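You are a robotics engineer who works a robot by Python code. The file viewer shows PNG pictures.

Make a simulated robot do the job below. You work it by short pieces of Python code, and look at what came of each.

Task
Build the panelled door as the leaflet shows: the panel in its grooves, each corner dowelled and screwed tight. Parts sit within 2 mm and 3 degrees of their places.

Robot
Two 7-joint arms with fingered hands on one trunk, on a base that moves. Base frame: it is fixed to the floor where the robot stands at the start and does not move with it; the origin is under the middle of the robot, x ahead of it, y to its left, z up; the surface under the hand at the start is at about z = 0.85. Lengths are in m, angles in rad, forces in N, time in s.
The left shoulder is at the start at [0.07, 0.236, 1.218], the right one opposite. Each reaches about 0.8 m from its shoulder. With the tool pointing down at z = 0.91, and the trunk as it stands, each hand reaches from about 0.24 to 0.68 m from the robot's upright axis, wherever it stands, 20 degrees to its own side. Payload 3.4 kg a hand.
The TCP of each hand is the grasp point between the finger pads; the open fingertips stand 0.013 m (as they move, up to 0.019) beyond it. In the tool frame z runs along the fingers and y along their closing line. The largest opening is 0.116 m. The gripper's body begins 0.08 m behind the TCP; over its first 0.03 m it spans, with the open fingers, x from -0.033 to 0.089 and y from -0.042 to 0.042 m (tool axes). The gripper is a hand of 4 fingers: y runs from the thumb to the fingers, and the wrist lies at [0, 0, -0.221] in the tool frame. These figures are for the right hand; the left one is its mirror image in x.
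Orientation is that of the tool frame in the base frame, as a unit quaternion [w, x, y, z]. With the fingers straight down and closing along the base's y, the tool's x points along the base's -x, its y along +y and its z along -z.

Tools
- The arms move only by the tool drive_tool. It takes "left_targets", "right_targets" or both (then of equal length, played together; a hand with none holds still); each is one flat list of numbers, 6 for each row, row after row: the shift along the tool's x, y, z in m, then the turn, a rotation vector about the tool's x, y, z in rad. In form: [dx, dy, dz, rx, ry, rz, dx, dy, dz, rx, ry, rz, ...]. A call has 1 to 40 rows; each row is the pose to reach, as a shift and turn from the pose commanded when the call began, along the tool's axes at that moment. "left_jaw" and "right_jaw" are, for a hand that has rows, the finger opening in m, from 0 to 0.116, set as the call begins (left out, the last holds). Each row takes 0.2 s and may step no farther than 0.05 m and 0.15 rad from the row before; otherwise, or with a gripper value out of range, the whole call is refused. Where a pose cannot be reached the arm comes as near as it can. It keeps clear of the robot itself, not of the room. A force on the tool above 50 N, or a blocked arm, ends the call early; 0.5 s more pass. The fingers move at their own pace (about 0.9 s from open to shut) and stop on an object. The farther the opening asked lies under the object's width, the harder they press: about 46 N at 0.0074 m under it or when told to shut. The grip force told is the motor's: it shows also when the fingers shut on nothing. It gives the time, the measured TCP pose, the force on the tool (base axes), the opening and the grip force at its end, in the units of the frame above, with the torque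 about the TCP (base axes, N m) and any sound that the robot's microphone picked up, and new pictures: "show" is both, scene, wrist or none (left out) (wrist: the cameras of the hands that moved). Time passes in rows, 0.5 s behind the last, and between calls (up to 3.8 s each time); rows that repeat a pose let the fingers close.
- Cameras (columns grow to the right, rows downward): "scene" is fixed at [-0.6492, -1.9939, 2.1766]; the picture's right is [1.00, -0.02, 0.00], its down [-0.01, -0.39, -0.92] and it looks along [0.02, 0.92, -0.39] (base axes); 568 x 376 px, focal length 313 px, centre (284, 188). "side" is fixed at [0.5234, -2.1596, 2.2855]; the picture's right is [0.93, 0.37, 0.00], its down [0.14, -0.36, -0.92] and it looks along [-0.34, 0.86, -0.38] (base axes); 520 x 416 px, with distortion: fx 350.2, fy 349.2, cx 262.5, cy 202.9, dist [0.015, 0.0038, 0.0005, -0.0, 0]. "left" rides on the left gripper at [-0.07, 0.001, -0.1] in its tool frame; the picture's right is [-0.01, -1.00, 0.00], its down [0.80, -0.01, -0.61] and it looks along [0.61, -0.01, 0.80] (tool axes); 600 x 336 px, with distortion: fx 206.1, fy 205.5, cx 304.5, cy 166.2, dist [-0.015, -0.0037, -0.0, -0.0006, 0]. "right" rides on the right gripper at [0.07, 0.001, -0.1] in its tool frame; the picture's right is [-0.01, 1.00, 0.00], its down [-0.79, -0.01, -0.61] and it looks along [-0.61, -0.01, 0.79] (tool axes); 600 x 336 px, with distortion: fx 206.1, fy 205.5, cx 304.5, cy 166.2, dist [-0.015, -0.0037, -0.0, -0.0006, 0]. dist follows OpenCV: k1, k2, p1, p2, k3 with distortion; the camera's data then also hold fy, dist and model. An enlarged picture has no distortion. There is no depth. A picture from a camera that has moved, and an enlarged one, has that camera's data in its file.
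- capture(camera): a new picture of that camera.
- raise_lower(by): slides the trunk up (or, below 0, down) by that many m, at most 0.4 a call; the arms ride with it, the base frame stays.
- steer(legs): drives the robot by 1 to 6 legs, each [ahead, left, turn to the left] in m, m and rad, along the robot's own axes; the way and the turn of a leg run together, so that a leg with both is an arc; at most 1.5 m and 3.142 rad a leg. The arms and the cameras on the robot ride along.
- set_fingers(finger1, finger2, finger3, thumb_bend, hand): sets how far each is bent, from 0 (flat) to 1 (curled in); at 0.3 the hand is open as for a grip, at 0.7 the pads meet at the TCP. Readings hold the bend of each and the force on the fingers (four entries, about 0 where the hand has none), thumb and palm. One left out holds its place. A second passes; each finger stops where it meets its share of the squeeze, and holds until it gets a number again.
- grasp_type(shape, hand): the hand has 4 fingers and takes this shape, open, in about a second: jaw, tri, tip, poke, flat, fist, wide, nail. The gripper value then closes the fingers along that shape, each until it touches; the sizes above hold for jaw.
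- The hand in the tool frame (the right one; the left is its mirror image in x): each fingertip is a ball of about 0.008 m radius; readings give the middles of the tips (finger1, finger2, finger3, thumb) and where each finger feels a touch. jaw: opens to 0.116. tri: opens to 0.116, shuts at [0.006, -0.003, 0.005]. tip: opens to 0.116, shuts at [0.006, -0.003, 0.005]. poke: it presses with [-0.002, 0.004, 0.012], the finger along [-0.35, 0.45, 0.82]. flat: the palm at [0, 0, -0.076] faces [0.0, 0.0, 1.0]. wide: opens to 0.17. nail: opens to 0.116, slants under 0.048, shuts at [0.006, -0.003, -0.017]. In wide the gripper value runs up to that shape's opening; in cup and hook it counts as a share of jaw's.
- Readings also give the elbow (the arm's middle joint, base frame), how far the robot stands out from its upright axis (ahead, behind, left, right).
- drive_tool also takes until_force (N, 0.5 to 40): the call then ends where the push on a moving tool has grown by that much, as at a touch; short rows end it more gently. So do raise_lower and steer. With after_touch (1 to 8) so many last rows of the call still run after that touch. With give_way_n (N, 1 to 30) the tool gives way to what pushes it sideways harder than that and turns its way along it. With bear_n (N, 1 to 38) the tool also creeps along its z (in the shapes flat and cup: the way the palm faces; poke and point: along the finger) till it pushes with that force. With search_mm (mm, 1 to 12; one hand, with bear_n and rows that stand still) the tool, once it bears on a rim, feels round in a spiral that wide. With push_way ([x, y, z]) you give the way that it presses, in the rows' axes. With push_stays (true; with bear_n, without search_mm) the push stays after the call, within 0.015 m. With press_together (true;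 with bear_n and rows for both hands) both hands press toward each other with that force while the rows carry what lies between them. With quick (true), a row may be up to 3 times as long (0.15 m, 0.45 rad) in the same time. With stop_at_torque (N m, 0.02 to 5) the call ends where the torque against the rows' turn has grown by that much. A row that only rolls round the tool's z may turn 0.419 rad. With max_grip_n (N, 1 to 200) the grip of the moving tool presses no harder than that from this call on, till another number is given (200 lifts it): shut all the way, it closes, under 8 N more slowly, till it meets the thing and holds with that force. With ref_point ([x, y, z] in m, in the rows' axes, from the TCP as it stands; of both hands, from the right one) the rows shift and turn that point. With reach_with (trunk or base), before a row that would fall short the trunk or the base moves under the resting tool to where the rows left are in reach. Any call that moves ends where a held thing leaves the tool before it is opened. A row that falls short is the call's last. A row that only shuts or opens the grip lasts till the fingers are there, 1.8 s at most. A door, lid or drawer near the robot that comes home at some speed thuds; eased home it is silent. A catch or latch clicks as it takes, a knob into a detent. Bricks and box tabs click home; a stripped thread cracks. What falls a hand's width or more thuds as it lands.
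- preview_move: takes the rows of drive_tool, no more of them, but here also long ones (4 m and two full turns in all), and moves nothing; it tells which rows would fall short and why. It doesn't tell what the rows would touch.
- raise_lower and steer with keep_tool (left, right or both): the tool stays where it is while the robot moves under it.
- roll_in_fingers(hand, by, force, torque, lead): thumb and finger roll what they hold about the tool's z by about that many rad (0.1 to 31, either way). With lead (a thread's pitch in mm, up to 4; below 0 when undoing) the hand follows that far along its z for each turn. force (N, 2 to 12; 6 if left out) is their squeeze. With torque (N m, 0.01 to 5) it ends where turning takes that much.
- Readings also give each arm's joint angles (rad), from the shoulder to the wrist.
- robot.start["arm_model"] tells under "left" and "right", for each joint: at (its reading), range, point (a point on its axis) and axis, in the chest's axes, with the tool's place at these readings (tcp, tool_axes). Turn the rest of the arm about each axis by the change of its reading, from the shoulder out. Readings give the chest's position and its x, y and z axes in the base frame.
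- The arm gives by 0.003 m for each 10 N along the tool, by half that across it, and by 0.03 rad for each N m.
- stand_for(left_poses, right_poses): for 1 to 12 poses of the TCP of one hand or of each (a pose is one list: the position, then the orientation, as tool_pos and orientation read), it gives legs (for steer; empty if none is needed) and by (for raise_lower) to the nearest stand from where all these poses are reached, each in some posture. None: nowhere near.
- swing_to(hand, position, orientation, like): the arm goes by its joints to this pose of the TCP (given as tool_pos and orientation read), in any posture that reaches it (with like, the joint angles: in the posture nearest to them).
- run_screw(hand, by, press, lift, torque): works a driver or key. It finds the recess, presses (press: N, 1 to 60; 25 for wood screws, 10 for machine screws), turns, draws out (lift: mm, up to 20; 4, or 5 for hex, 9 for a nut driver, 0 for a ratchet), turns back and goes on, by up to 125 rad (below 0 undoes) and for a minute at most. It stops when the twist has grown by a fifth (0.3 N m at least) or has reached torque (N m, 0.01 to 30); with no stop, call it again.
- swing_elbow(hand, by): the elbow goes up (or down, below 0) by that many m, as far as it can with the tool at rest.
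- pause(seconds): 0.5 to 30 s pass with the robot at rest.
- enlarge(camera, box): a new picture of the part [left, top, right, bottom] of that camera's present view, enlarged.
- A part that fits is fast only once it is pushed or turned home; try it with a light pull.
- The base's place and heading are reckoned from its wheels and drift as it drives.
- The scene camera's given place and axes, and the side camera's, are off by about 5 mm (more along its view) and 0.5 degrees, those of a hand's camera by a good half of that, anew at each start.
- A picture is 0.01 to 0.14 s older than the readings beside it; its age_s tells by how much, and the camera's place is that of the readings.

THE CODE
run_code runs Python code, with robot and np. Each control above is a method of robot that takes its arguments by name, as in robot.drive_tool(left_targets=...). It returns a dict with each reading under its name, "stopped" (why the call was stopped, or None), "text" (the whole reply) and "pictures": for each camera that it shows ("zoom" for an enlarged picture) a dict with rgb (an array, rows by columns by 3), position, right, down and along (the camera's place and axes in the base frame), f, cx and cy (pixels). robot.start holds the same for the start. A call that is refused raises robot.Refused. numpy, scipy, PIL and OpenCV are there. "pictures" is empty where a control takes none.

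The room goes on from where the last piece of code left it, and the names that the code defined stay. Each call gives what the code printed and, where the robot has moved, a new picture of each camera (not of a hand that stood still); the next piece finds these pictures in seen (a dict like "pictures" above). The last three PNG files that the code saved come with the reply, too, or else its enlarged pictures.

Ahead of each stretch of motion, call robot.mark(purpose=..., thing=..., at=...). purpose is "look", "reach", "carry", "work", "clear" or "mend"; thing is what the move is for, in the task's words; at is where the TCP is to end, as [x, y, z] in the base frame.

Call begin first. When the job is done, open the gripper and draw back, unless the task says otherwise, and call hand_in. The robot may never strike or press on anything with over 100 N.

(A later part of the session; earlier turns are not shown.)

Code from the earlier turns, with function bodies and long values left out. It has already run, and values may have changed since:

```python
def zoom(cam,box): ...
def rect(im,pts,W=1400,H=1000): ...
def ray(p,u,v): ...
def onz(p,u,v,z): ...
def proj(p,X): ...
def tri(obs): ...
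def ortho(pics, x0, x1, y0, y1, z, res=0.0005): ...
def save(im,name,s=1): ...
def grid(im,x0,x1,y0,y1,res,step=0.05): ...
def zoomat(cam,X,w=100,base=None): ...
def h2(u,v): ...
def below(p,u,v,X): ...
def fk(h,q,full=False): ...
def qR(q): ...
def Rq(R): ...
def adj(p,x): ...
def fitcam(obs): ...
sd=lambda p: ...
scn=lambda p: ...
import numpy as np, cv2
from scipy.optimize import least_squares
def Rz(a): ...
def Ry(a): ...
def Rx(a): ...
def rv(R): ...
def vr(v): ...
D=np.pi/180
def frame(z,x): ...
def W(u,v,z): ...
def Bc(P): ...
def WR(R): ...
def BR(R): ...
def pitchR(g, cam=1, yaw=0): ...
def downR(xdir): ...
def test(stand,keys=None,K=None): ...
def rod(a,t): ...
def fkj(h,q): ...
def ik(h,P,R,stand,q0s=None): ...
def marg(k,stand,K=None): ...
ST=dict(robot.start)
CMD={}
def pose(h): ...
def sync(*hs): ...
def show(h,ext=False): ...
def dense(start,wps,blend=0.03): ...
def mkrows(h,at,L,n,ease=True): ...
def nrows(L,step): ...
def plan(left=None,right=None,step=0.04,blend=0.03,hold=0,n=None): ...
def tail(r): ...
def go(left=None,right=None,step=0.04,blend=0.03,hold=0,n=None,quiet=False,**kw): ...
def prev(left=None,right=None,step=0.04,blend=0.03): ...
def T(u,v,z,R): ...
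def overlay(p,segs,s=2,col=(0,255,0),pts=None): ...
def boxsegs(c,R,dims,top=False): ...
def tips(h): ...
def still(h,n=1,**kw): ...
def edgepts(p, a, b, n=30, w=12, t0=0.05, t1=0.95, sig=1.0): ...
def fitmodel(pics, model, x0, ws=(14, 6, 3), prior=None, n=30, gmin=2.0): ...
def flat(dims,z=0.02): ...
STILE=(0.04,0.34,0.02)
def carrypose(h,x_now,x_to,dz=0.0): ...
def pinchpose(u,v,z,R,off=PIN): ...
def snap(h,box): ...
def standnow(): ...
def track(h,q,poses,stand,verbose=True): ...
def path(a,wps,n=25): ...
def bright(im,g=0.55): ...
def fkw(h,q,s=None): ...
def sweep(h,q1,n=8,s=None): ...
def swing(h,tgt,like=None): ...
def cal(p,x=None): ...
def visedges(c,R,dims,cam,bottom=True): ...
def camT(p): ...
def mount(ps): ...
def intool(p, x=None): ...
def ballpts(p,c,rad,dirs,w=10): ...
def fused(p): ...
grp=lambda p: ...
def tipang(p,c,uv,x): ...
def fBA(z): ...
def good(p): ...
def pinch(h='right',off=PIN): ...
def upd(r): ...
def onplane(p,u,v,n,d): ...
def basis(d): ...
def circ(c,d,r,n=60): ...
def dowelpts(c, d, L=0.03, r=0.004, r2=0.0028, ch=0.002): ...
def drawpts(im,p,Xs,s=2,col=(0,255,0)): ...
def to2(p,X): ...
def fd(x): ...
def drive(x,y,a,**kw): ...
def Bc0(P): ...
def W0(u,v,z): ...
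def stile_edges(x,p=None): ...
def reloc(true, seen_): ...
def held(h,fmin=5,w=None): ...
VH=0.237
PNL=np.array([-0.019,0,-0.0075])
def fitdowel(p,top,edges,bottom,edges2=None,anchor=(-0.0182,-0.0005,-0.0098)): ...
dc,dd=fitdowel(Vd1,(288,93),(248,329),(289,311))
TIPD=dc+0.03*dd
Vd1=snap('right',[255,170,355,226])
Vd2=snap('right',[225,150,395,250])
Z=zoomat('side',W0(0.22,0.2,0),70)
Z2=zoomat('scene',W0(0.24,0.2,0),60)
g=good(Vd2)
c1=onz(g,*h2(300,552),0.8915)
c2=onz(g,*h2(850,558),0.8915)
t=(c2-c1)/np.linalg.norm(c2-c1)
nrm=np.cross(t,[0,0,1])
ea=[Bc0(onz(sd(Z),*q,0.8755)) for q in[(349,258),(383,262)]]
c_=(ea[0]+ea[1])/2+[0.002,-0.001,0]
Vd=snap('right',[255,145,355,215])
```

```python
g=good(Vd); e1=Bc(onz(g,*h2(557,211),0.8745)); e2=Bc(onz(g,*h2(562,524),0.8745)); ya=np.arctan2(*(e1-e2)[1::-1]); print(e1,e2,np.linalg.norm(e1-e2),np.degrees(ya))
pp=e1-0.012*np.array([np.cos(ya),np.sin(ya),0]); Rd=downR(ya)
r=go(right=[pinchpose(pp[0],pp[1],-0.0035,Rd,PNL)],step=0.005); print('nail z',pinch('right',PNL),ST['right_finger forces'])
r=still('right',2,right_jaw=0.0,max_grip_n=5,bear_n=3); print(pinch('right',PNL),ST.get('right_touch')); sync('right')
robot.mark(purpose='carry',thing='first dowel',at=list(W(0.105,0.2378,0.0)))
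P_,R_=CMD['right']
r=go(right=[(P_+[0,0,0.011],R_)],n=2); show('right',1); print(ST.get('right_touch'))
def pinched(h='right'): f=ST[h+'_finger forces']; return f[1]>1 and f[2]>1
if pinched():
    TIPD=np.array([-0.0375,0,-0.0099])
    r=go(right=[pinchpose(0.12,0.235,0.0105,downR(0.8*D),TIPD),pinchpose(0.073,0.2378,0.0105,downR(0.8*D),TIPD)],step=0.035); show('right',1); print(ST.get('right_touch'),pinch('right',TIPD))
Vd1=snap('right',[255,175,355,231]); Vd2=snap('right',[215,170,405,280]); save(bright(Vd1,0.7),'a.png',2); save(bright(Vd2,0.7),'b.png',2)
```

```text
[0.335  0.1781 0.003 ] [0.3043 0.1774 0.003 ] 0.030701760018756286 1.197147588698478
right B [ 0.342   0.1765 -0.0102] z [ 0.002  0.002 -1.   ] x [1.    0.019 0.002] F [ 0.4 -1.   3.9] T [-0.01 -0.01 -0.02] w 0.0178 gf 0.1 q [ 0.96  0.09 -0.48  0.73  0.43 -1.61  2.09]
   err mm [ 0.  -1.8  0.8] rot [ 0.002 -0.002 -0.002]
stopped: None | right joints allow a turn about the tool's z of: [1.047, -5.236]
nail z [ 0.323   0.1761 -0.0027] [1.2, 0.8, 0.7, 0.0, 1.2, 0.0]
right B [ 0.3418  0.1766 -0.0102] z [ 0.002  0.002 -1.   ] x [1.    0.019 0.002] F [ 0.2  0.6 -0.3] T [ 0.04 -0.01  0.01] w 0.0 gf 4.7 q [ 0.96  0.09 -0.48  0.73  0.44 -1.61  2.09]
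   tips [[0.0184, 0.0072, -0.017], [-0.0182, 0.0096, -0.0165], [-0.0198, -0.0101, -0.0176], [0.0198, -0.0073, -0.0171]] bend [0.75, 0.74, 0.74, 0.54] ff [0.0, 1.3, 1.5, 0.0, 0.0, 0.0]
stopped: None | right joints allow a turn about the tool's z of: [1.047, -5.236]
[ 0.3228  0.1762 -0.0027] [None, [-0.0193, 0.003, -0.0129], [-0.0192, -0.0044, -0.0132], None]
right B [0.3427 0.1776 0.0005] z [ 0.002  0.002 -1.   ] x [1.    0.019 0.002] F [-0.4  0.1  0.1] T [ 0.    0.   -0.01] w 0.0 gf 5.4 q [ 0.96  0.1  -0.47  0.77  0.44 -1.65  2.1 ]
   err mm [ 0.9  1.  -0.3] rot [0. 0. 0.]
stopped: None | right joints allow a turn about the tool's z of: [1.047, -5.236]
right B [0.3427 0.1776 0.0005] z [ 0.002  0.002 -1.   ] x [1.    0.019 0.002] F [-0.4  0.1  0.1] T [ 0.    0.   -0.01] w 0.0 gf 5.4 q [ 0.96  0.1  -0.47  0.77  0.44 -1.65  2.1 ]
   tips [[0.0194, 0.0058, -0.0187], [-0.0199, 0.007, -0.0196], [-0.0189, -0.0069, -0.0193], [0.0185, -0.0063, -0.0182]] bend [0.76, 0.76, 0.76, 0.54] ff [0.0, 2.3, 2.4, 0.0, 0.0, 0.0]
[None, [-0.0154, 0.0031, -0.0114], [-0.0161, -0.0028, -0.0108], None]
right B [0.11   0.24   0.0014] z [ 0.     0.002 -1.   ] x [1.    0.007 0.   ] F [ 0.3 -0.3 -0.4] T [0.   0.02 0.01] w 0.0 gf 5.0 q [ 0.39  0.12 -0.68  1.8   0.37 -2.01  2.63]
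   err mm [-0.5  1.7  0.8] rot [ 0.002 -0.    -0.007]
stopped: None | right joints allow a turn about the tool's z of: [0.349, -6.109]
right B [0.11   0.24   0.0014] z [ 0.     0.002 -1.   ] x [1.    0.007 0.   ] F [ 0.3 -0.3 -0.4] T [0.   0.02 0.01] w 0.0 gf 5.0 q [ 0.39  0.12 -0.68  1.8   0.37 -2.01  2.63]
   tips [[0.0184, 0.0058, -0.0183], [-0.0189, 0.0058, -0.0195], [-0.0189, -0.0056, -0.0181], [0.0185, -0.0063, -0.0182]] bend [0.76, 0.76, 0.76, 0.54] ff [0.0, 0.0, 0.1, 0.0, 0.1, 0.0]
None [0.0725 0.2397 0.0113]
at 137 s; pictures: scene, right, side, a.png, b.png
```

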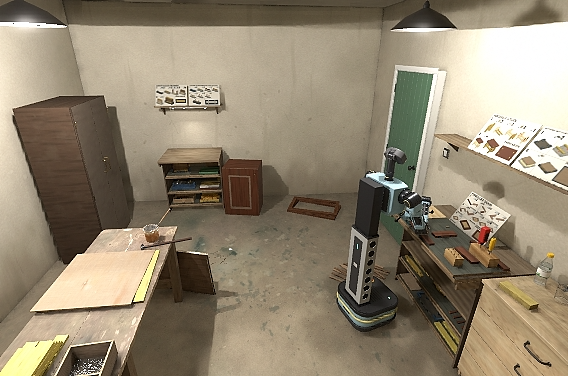

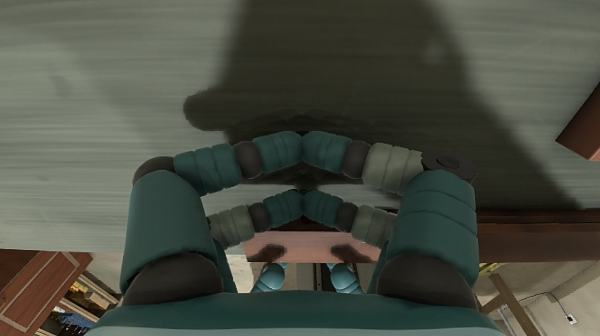

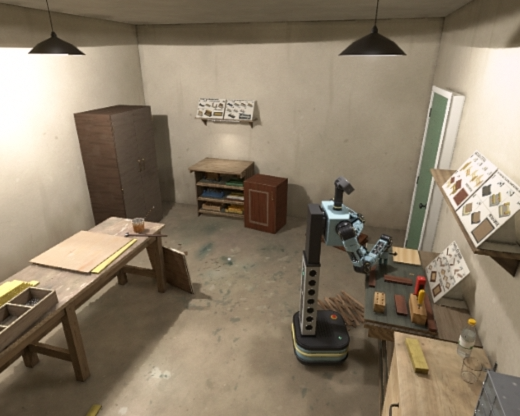

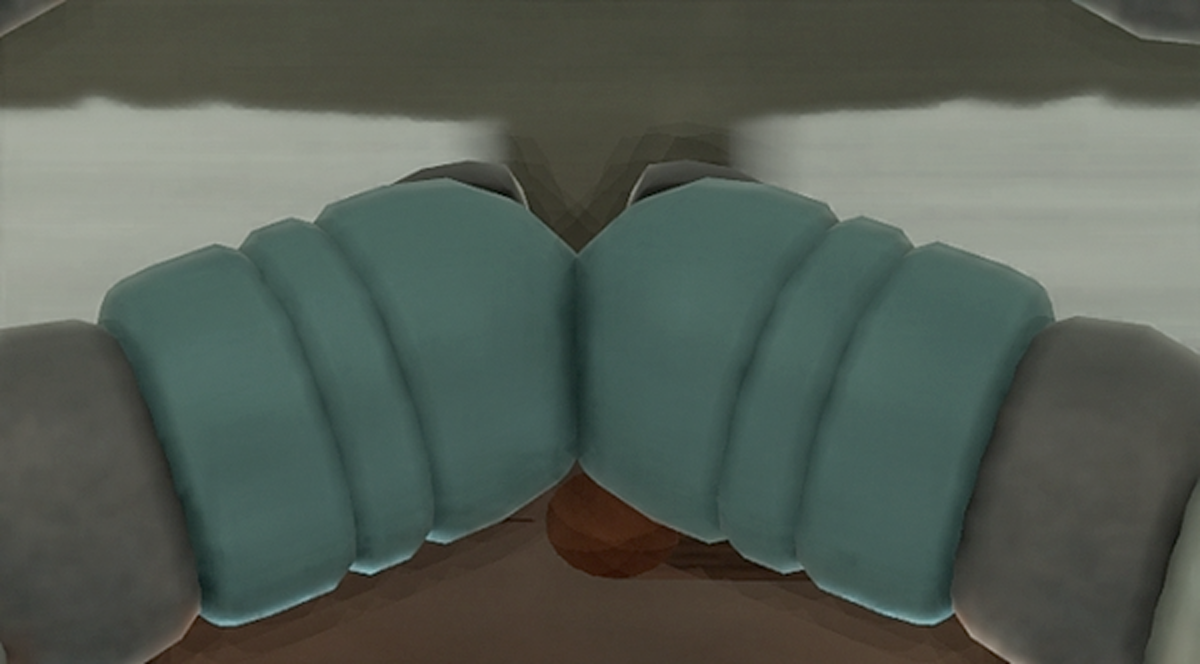

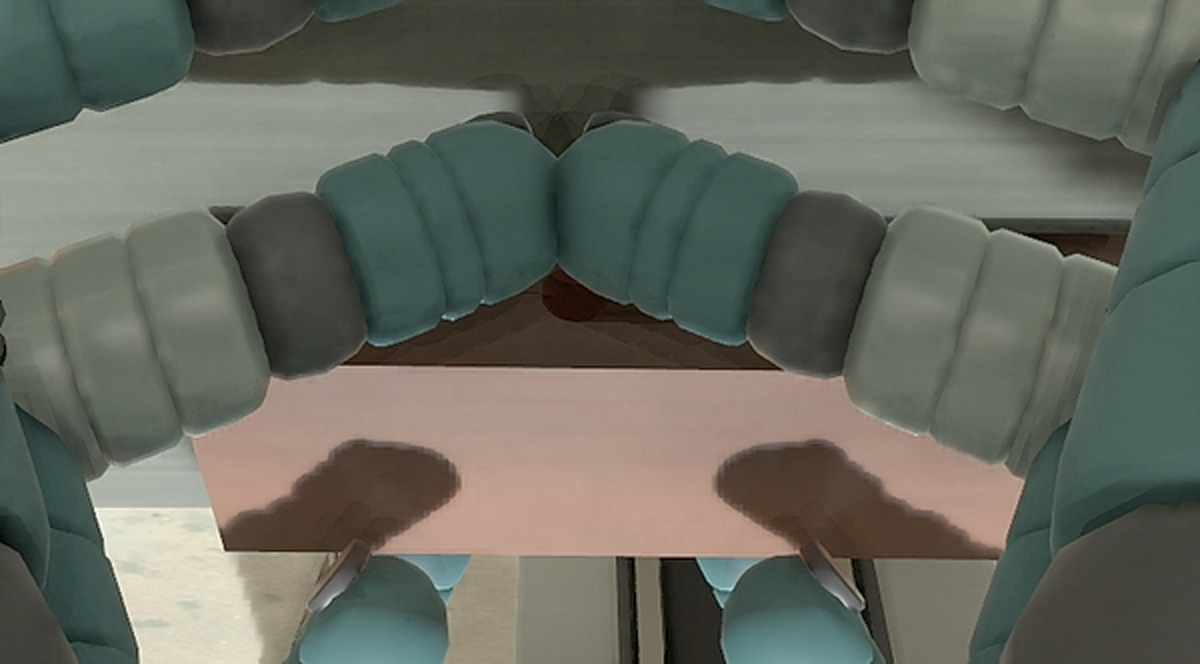

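```python
Z=zoomat('side',W0(0.24,0.2,0),60); Z2=zoomat('scene',W0(0.26,0.2,0),50); save(np.hstack([Z['rgb'][20:396],Z2['rgb']]),'a.png',1)
def stile_full(x,p=None):
    # x: u,v,yaw,top height ; top edges and the lower inner edge
    S=boxsegs(W(x[0],x[1],x[3]-0.01),WR(Rz(x[2])),STILE,top=True); R_=WR(Rz(x[2])); c=W(x[0],x[1],x[3])
    return [(c+R_@[0.02,0.095,0],c+R_@[0.02,0.145,0]),(c+R_@[-0.02,0.08,0],c+R_@[-0.02,0.168,0]),(c+R_@[-0.018,0.17,0],c+R_@[0.002,0.17,0])]
g=good(Vd2); xs=fitmodel([g],stile_full,[0.045,0.1127,0.014,0.02],ws=(8,3,2),prior=[.01,.01,.05,.004])
c=W(xs[0],xs[1],xs[3]); Rs_=WR(Rz(xs[2])); nrm=Rs_[:,0]; g1=good(Vd1)
print('hole',[Bc(onplane(g1,*h2(*q),nrm,(c+0.02*nrm)@nrm)) for q in[(546,522),(679,528),(612,578)]],'model',Bc(c+Rs_@[0.02,0.125,-0.01]))
```

```text
fit [ 0.0456  0.1123 -0.0147  0.0214] n 57 inl 55 med 0.08
hole [array([0.0675, 0.2418, 0.0116]), array([0.0674, 0.2341, 0.0119]), array([0.0674, 0.238 , 0.0154])] model [0.0674 0.237  0.0114]
at 137 s; pictures: a.png
```

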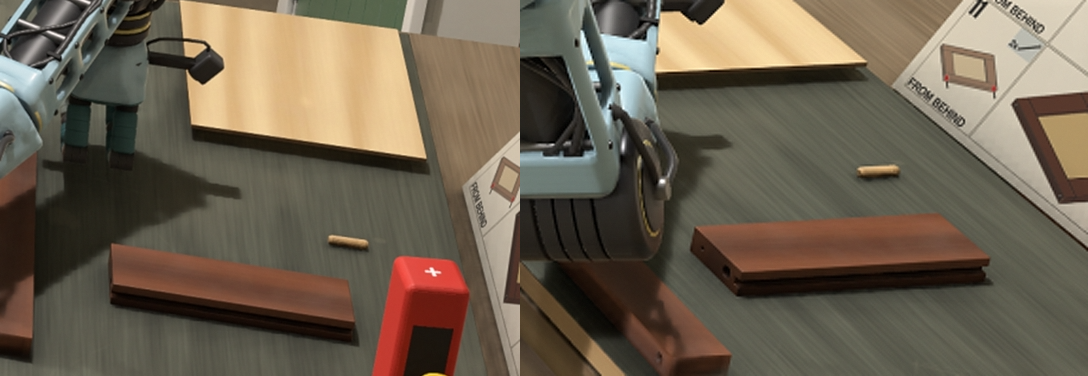

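```python
ea=[Bc0(onz(sd(Z),q[0],q[1]+20,0.8755)) for q in[(328,240),(368,245)]]; print(ea)
c_=(ea[0]+ea[1])/2+[0.0005,0.0005,0]
robot.mark(purpose='mend',thing='first dowel',at=list(W(c_[0]+0.022,c_[1],-0.008)))
r=go(right=[pinchpose(0.14,0.232,0.022,downR(0),PNL),pinchpose(c_[0]+0.003,c_[1],0.014,downR(1*D),PNL)],right_jaw=0.018,max_grip_n=5,step=0.04)
Vd=snap('right',[255,145,355,215]); save(Vd,'a.png',1)
```

```text
[array([0.2961, 0.1779, 0.004 ]), array([0.327 , 0.1795, 0.004 ])]
right B [0.3341 0.1793 0.0055] z [-0.002 -0.002 -1.   ] x [ 1.     0.007 -0.002] F [ 0.5  0.3 -0.1] T [-0.    0.05 -0.02] w 0.0176 gf 0.0 q [ 0.94  0.12 -0.51  0.83  0.48 -1.68  2.14]
   err mm [ 0.  -0.2 -1. ] rot [-0.002  0.002 -0.011]
stopped: None | right joints allow a turn about the tool's z of: [1.047, -5.236]
at 139 s; pictures: scene, right, side, a.png
```

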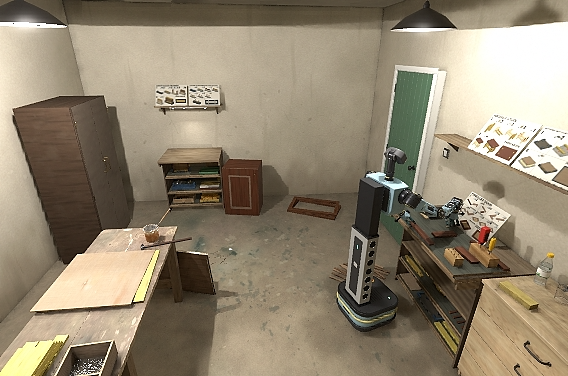

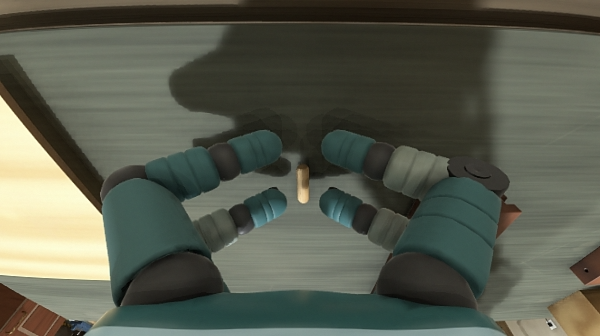

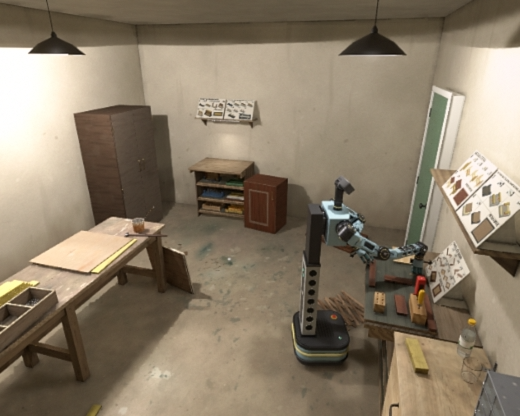

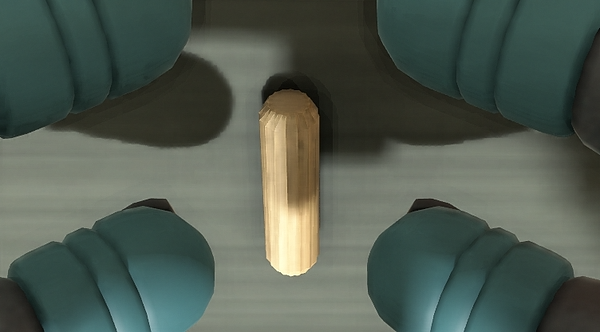

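```python
g=good(Vd); e1=Bc(onz(g,289,102,0.8755)); e2=Bc(onz(g,292,262,0.8755)); ya=np.arctan2(*(e1-e2)[1::-1]); print(e1,e2,np.linalg.norm(e1-e2),np.degrees(ya))
pp=e1-0.0115*np.array([np.cos(ya),np.sin(ya),0]); Rd=downR(ya)
r=go(right=[pinchpose(pp[0],pp[1],-0.0035,Rd,PNL)],step=0.005); print('nail z',pinch('right',PNL),ST['right_finger forces'])
r=still('right',6,right_jaw=0.0,max_grip_n=5,bear_n=3); print(pinch('right',PNL),ST.get('right_touch')); sync('right')
Vd0=snap('right',[255,170,355,226])
robot.mark(purpose='carry',thing='first dowel',at=list(W(0.112,0.238,-0.008)))
z0=pinch('right',PNL)[2]
r=go(right=[pinchpose(0.24,0.205,z0,downR(-0.3*D),PNL)],step=0.015,bear_n=3); show('right',1); print(ST.get('right_touch'),pinch('right',PNL))
Vd1=snap('right',[255,170,355,226]); save(np.hstack([Vd0['rgb'],Vd1['rgb']]),'a.png')
```

```text
[0.3284 0.1793 0.004 ] [0.2982 0.1789 0.004 ] 0.030205875479536827 0.6711926476416222
right B [ 0.3348  0.1782 -0.0099] z [ 0.002 -0.002 -1.   ] x [1.    0.009 0.002] F [1.2 0.7 2.3] T [ 0.02 -0.01  0.  ] w 0.0178 gf 0.1 q [ 0.94  0.11 -0.52  0.79  0.47 -1.63  2.13]
   err mm [-1.1 -1.2  1.1] rot [-0.002 -0.002 -0.003]
stopped: None | right joints allow a turn about the tool's z of: [1.047, -5.236]
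nail z [ 0.3157  0.1781 -0.0024] [0.3, 0.0, 0.5, 0.0, 1.6, 0.0]
right B [ 0.3353  0.1785 -0.0094] z [-0.    -0.002 -1.   ] x [ 1.     0.009 -0.   ] F [-0.6 -0.   0.4] T [-0.03  0.04  0.  ] w 0.0006 gf 5.6 q [ 0.94  0.11 -0.51  0.78  0.47 -1.63  2.13]
   tips [[0.0189, 0.0075, -0.0186], [-0.019, 0.0087, -0.018], [-0.0186, -0.0076, -0.0191], [0.0198, -0.0069, -0.0189]] bend [0.76, 0.75, 0.75, 0.54] ff [0.0, 3.4, 3.9, 0.0, 0.0, 0.1]
stopped: None | right joints allow a turn about the tool's z of: [1.047, -5.236]
[ 0.3163  0.1783 -0.0019] [None, [-0.019, 0.005, -0.0151], [-0.019, -0.0025, -0.0147], None]
right B [ 0.2595  0.2045 -0.0101] z [ 0.002  0.004 -1.   ] x [ 1.    -0.003  0.002] F [ 1.4 -0.3  4.4] T [-0.02  0.13  0.01] w 0.0007 gf 5.0 q [ 0.68  0.14 -0.52  1.26  0.44 -1.8   2.33]
   err mm [ 0.5 -0.4 -0.7] rot [ 0.004 -0.002  0.002]
stopped: None | right joints allow a turn about the tool's z of: [1.047, -5.585]
right B [ 0.2595  0.2045 -0.0101] z [ 0.002  0.004 -1.   ] x [ 1.    -0.003  0.002] F [ 1.4 -0.3  4.4] T [-0.02  0.13  0.01] w 0.0007 gf 5.0 q [ 0.68  0.14 -0.52  1.26  0.44 -1.8   2.33]
   tips [[0.0189, 0.0075, -0.0186], [-0.0191, 0.0083, -0.0208], [-0.0191, -0.0069, -0.0193], [0.019, -0.0073, -0.0193]] bend [0.76, 0.76, 0.76, 0.54] ff [0.1, 4.9, 4.3, 0.2, 0.1, 0.0]
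[None, [-0.0183, 0.0035, -0.0152], [-0.0193, -0.0019, -0.0154], None] [ 0.2405  0.2045 -0.0026]
at 144 s; pictures: scene, right, side, a.png
```

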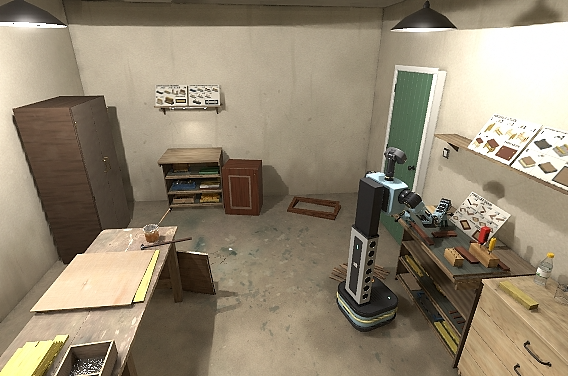

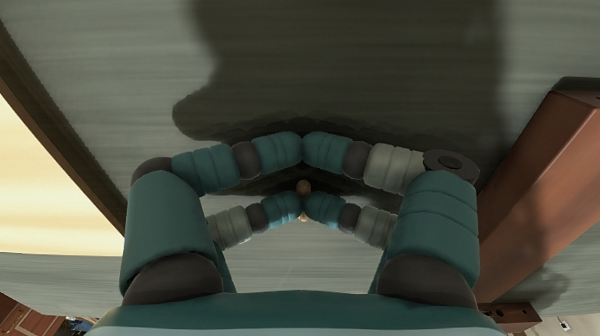

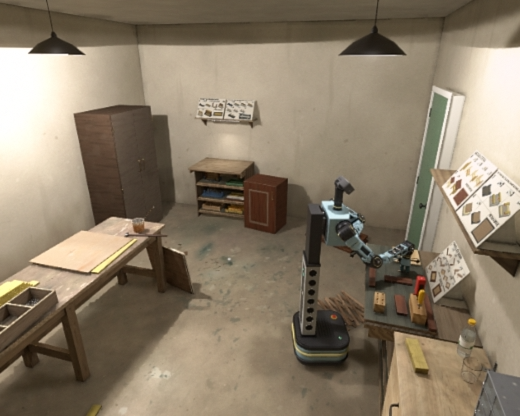

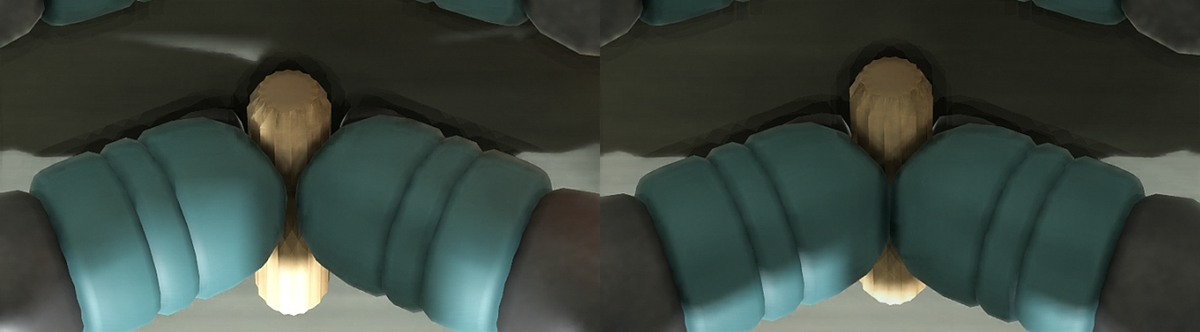

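```python
z0=pinch('right',PNL)[2]; Rd=downR(-0.85*D)
r=go(right=[pinchpose(0.125,0.2375,z0+0.001,Rd,PNL),pinchpose(0.090,0.2378,z0+0.0015,Rd,PNL)],step=0.016,blend=0.015,bear_n=2.5); show('right',1); print(ST.get('right_touch'),pinch('right',PNL))
Vd1=snap('right',[255,180,355,236]); save(bright(Vd1,0.7),'a.png',2)
```

```text
right B [ 0.1074  0.2389 -0.0095] z [-0.004  0.002 -1.   ] x [ 1.    -0.019 -0.004] F [ 1.8 -0.5  4.2] T [-0.    0.09 -0.01] w 0.0005 gf 4.9 q [ 0.34  0.09 -0.65  1.8   0.3  -2.    2.61]
   err mm [-1.6  1.3 -0.9] rot [ 0.002  0.004 -0.005]
stopped: None | right joints allow a turn about the tool's z of: [0.349, -6.283]
right B [ 0.1074  0.2389 -0.0095] z [-0.004  0.002 -1.   ] x [ 1.    -0.019 -0.004] F [ 1.8 -0.5  4.2] T [-0.    0.09 -0.01] w 0.0005 gf 4.9 q [ 0.34  0.09 -0.65  1.8   0.3  -2.    2.61]
   tips [[0.0189, 0.0075, -0.0186], [-0.0194, 0.0078, -0.0193], [-0.0191, -0.0069, -0.0193], [0.019, -0.0073, -0.0193]] bend [0.76, 0.76, 0.76, 0.54] ff [0.0, 4.7, 4.8, 0.1, 0.0, 0.0]
[None, [-0.0175, 0.0031, -0.0131], [-0.0182, -0.0028, -0.0128], None] [ 0.0885  0.2392 -0.0019]
at 148 s; pictures: scene, right, side, a.png
```

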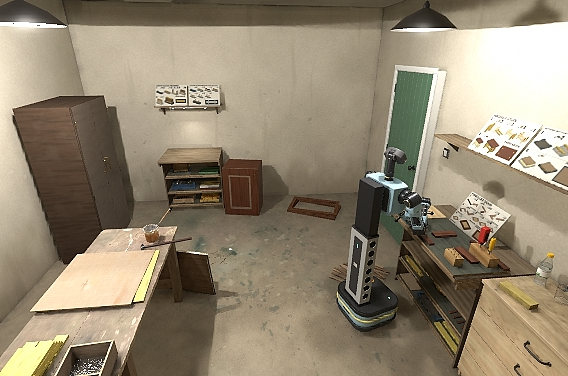

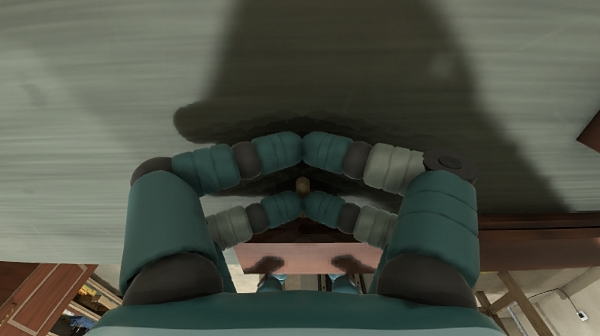

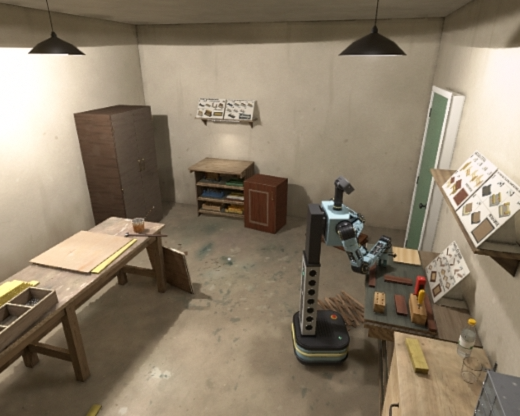

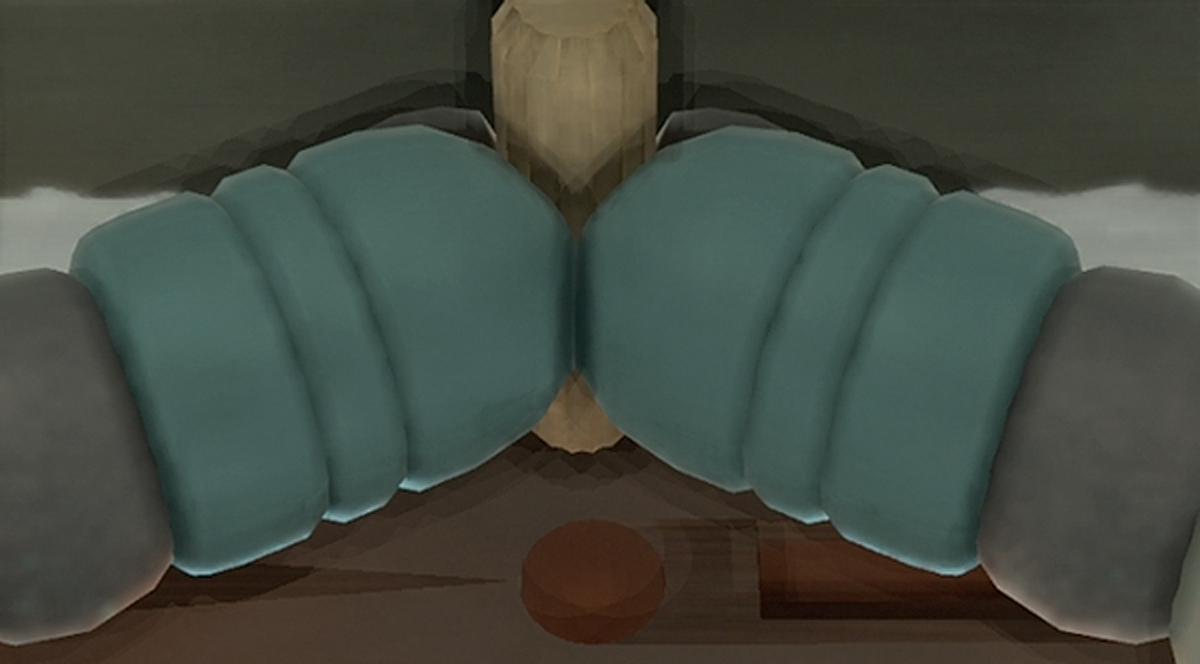

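```python
dc,dd=fitdowel(Vd1,h2(575,4),(h2(492,0)[0],h2(658,0)[0]),h2(578,453),anchor=(-0.018,0,-0.0128))
g1=good(Vd1); cH=onplane(g1,*h2(593,582),nrm,(c+0.02*nrm)@nrm); print('hole',Bc(cH),'dia',np.linalg.norm(onplane(g1,*h2(521,580),nrm,(c+0.02*nrm)@nrm)-onplane(g1,*h2(665,582),nrm,(c+0.02*nrm)@nrm)))
P_,R_=pose('right'); print('hole in tool',R_.T@(cH-P_),'tip now',Bc(P_+R_@(dc+0.03*dd)))
sync('right'); P_,R_=CMD['right']
r=go(right=[(P_+R_@[0,0.0007,-0.009],R_)],n=2); show('right',1); print(ST.get('right_touch'))
Vd2=snap('right',[255,172,355,228]); Vd3=snap('right',[255,190,355,246]); save(bright(Vd2,0.7),'a.png',2)
```

```text
end [-0.0053  0.0002 -0.0128] tip [-0.0353  0.0001 -0.0129] deg [-0.2 -0. ] [-0.1 -0.   0.2 -0.1 -0.  -0.  -0.1 -0. ]
hole [0.0674 0.239  0.0105] dia 0.007820262063686809
hole in tool [-0.0401  0.0006 -0.0199] tip now [0.0722 0.2394 0.0035]
right B [ 0.1077  0.2379 -0.0005] z [-0.004 -0.002 -1.   ] x [ 1.    -0.017 -0.004] F [-0.3  0.2  0.1] T [ 0.02 -0.    0.03] w 0.0001 gf 4.4 q [ 0.38  0.13 -0.67  1.81  0.36 -2.01  2.66]
   err mm [ 0.3 -0.2  0. ] rot [-0.004  0.     0.002]
stopped: None | right joints allow a turn about the tool's z of: [0.349, -6.283]
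right B [ 0.1077  0.2379 -0.0005] z [-0.004 -0.002 -1.   ] x [ 1.    -0.017 -0.004] F [-0.3  0.2  0.1] T [ 0.02 -0.    0.03] w 0.0001 gf 4.4 q [ 0.38  0.13 -0.67  1.81  0.36 -2.01  2.66]
   tips [[0.0183, 0.007, -0.0185], [-0.0185, 0.0075, -0.0184], [-0.0197, -0.0063, -0.0186], [0.019, -0.006, -0.019]] bend [0.76, 0.76, 0.77, 0.54] ff [0.1, 0.0, 0.1, 0.1, 0.0, 0.0]
None
at 153 s; pictures: scene, right, side, a.png
```

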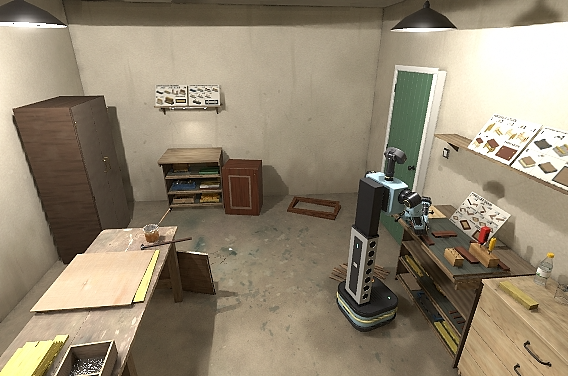

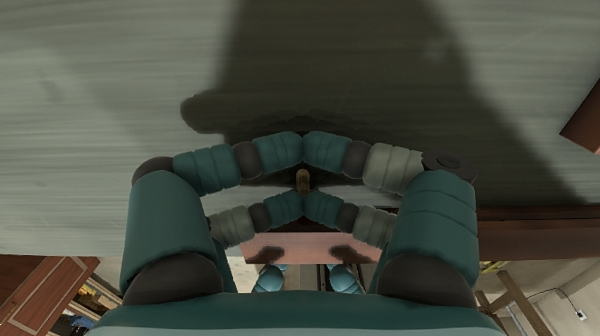

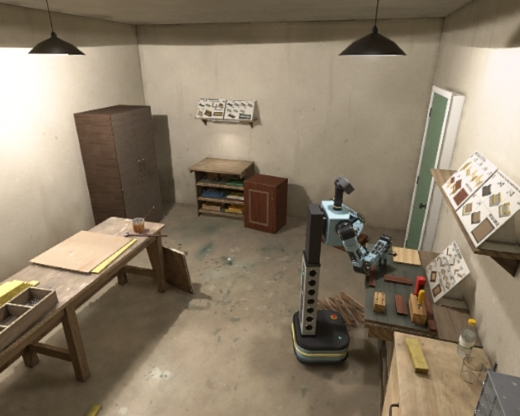

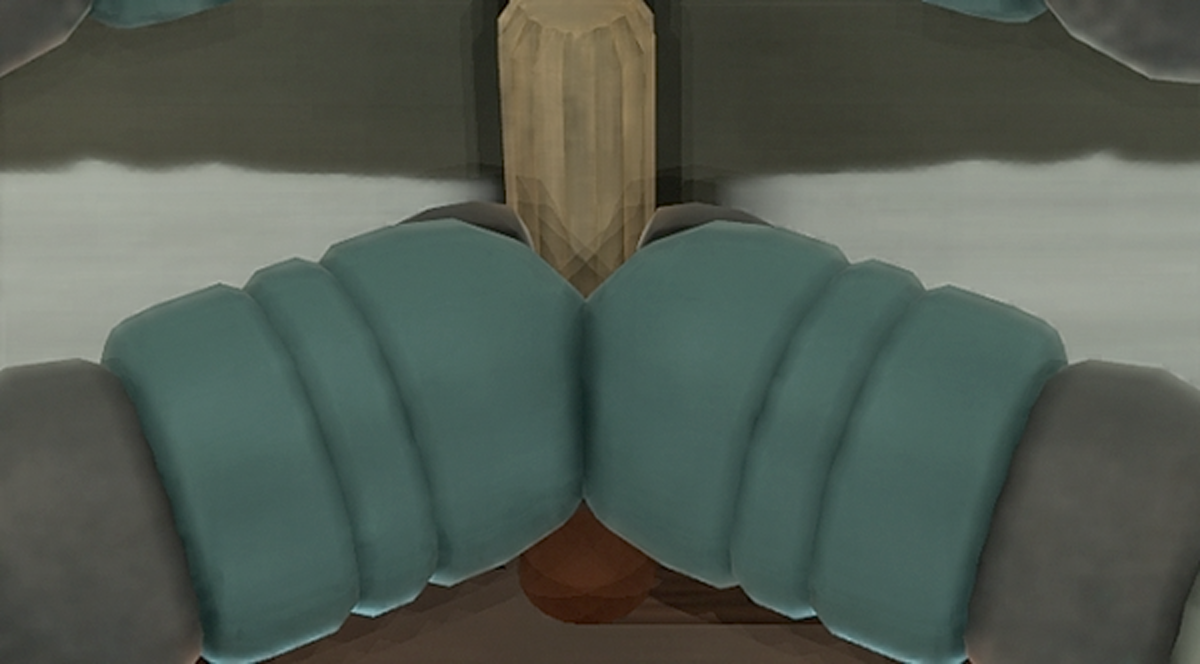

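```python
robot.mark(purpose='mend',thing='first dowel',at=list(W(0.111,0.239,-0.009)))
r=still('right',2,right_jaw=0.018)
r=go(right=[pinchpose(0.0915,0.2388,-0.0025,Rd,PNL)],step=0.005); print('nail z',pinch('right',PNL),ST['right_finger forces'],ST.get('right_touch'))
r=still('right',10,right_jaw=0.0,max_grip_n=11,bear_n=1); print(pinch('right',PNL),ST.get('right_touch'),ST['right_mean force']); sync('right')
Vd1=snap('right',[255,172,355,228]); save(bright(Vd1,0.7),'a.png',2)
```

```text
right B [ 0.1085  0.2373 -0.0019] z [-0.004 -0.002 -1.   ] x [ 1.    -0.017 -0.004] F [ 0.3  0.4 -0.3] T [-0.02  0.02  0.03] w 0.018 gf 0.0 q [ 0.38  0.13 -0.67  1.81  0.36 -2.01  2.66]
   tips [[0.0183, 0.0174, -0.0173], [-0.0185, 0.0165, -0.0174], [-0.0194, -0.0169, -0.0177], [0.0185, -0.0169, -0.017]] bend [0.69, 0.7, 0.69, 0.48] ff [0.0, 0.1, 0.1, 0.1, 0.0, 0.0]
stopped: None | right joints allow a turn about the tool's z of: [0.349, -6.283]
right B [ 0.111   0.2363 -0.0091] z [ 0.004 -0.002 -1.   ] x [ 1.    -0.009  0.004] F [0.  0.  0.7] T [-0.06  0.01  0.  ] w 0.0182 gf 0.1 q [ 0.37  0.13 -0.68  1.79  0.36 -1.98  2.64]
   err mm [ 0.5 -2.2  0.9] rot [-0.002 -0.004  0.005]
stopped: None | right joints allow a turn about the tool's z of: [0.349, -6.109]
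nail z [ 0.092   0.2365 -0.0017] [0.3, 0.4, 0.2, 0.0, 0.1, 0.0] [None, [-0.0204, 0.0138, -0.0074], None, None]
right B [ 0.1113  0.2356 -0.0072] z [-0.002  0.    -1.   ] x [ 1.    -0.011 -0.002] F [ 1.  -0.4  2.5] T [0.01 0.02 0.  ] w 0.0 gf 10.8 q [ 0.37  0.13 -0.68  1.79  0.36 -1.99  2.64]
   tips [[0.0182, 0.0059, -0.0181], [-0.0188, 0.0066, -0.0178], [-0.0189, -0.0068, -0.0183], [0.019, -0.0055, -0.0186]] bend [0.77, 0.76, 0.76, 0.55] ff [0.0, 6.9, 6.7, 0.1, 0.0, 0.1]
stopped: None | right joints allow a turn about the tool's z of: [0.349, -6.109]
[0.0923 0.2359 0.0003] [None, [-0.0179, 0.0029, -0.0123], [-0.0188, -0.0034, -0.0115], None] [-0.01, -0.26, 1.65]
at 158 s; pictures: scene, right, side, a.png
```

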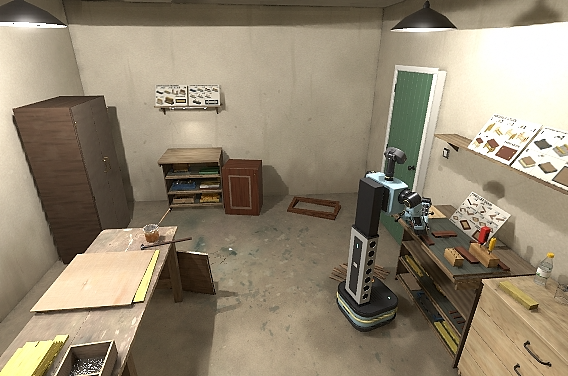

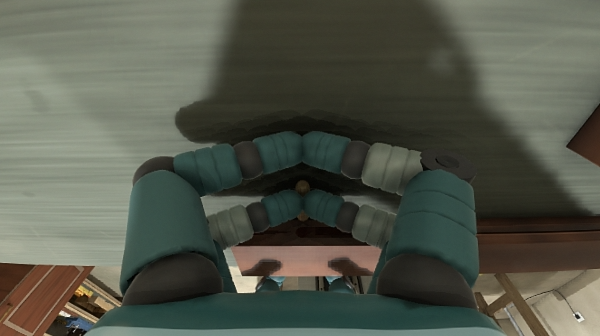

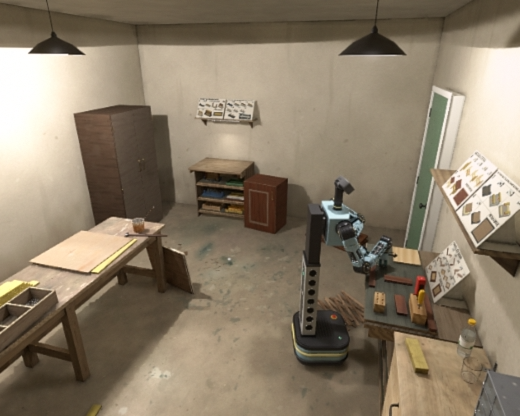

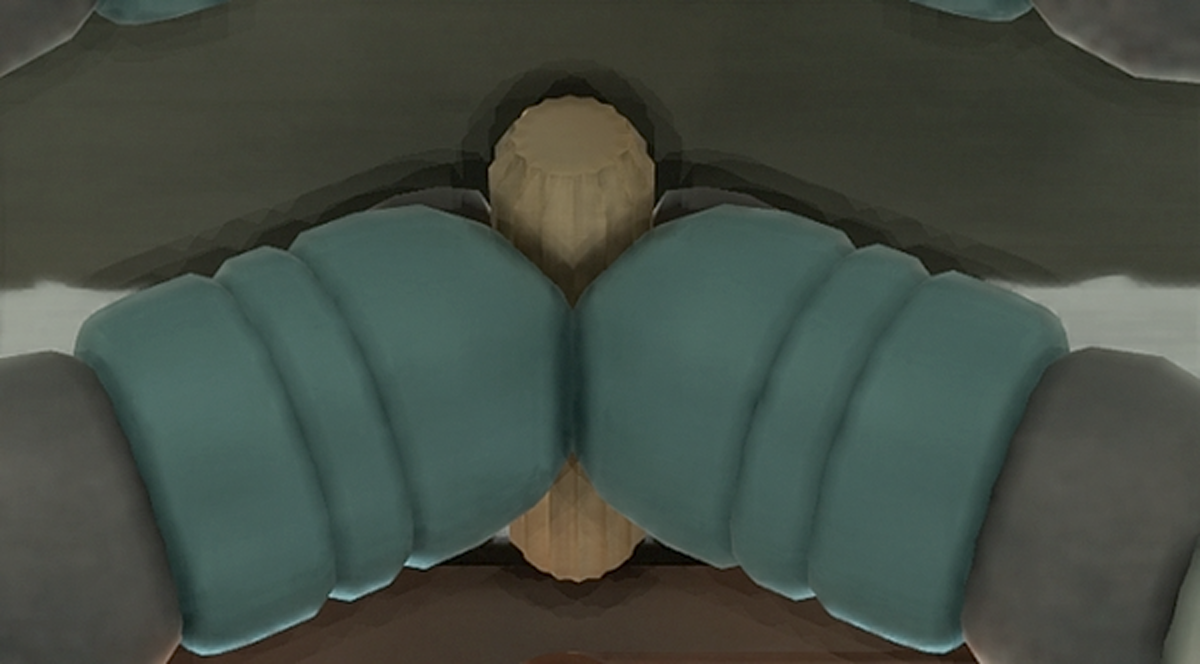

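```python
Vd2=snap('right',[255,195,355,251]); save(bright(Vd2,0.6),'a.png',2)
dc,dd=fitdowel(Vd1,h2(572,134),(h2(489,0)[0],h2(655,0)[0]),h2(578,582),anchor=(-0.018,0,-0.0108))
P_,R_=pose('right'); print('tip now',Bc(P_+R_@(dc+0.03*dd)))
```

```text
end [-0.0093 -0.     -0.0109] tip [-0.0393  0.     -0.0121] deg [ 0.1 -2.2] [-0.1 -0.   1.5 -1.3 -0.1 -0.  -0.8 -0.4]
tip now [0.0721 0.2361 0.005 ]
at 158 s; pictures: a.png
```

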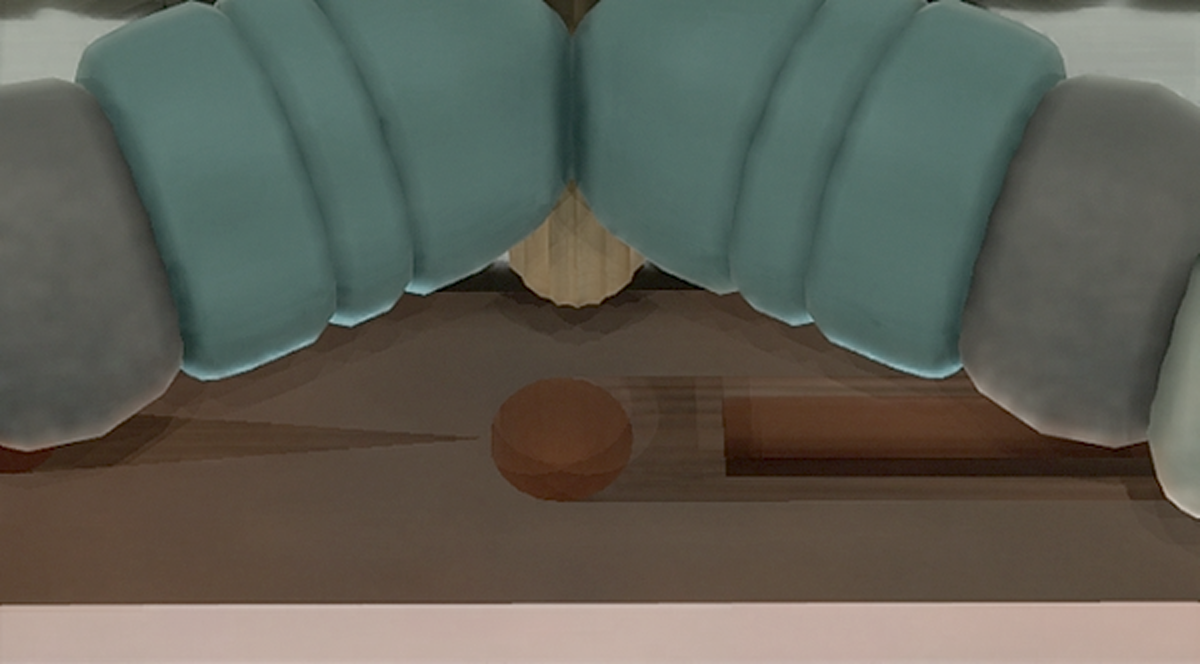

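```python
pt=intool(Vd2)
def faceX(X): 
    a=onplane(pt,*h2(562,291),np.array([1,0,0]),X); b=onplane(pt,*h2(562,602),np.array([1,0,0]),X); return a,b
from scipy.optimize import brentq
X=brentq(lambda X:faceX(X)[0][2]-faceX(X)[1][2]-0.02,-0.08,-0.02); print(X,faceX(X),onplane(pt,*h2(562,439),np.array([1,0,0]),X))
for X in(-0.043,-0.044,-0.045): print(X,faceX(X),onplane(pt,*h2(562,439),np.array([1,0,0]),X))
robot.mark(purpose='work',thing='first dowel',at=list(W(0.096,0.237,0.0)))
rows=[[0,-0.0007,-0.0072,0,0,0],[-0.002,-0.0007,-0.0075,0,0,0],[-0.007,-0.0007,-0.0075,0,0,0],[-0.012,-0.0007,-0.0075,0,0,0],[-0.016,-0.0007,-0.0075,0,0,0]]
r=upd(robot.drive_tool(right_targets=[x for row in rows for x in row])); sync('right'); show('right',1); print(ST.get('right_touch'),r['stopped'],tail(r)); show('left',1)
Vd1=snap('right',[255,172,355,228]); Vd2=snap('right',[255,200,355,256]); save(np.hstack([bright(Vd1,0.7),bright(Vd2,0.6)]),'a.png')
Z=zoomat('side',W0(0.08,0.235,0.01),30); save(Z,'b.png',1)
```

```text
-0.04479962678945804 (array([-0.0448, -0.001 , -0.0093]), array([-0.0448, -0.0008, -0.0293])) [-0.0448 -0.0009 -0.0194]
-0.043 (array([-0.043 , -0.0009, -0.0107]), array([-0.043 , -0.0007, -0.0304])) [-0.043  -0.0008 -0.0207]
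-0.044 (array([-0.044 , -0.001 , -0.0099]), array([-0.044 , -0.0007, -0.0298])) [-0.044  -0.0009 -0.02  ]
-0.045 (array([-0.045 , -0.001 , -0.0092]), array([-0.045 , -0.0008, -0.0292])) [-0.045  -0.0009 -0.0193]
right B [ 0.0966  0.2385 -0.0008] z [ 0.  0. -1.] x [ 1.    -0.011  0.   ] F [ 3.7  1.  -0.7] T [-0.02  0.01 -0.03] w 0.0 gf 10.6 q [ 0.36  0.14 -0.7   1.84  0.37 -2.01  2.69]
   tips [[0.0192, 0.0061, -0.0195], [-0.0188, 0.0066, -0.0178], [-0.0189, -0.0068, -0.0183], [0.0184, -0.0047, -0.0189]] bend [0.77, 0.76, 0.76, 0.55] ff [0.0, 8.2, 8.7, 0.1, 0.1, 0.1]
[None, [-0.019, 0.0027, -0.0099], [-0.0182, -0.0045, -0.0105], None] None right joints allow a turn about the tool's z of: [0.175, -6.283]
left B [0.0222 0.2373 0.0269] z [ 0.704 -0.    -0.71 ] x [0.71  0.    0.704] F [-4.  -0.4  0.1] T [-0.02  0.06 -0.09] w 0.0299 gf 0.0 q [ 1.02  0.28 -1.92  2.23  0.08 -1.69  0.16]
   tips [[-0.0182, 0.0227, 0.0048], [0.019, 0.0227, 0.0052], [0.019, -0.0232, 0.005], [-0.0187, -0.0222, 0.0034]] bend [0.6, 0.6, 0.6, 0.6] ff [4.5, 0.1, 0.0, 0.1, 0.0, 0.0]
at 159 s; pictures: scene, right, side, a.png, b.png
```

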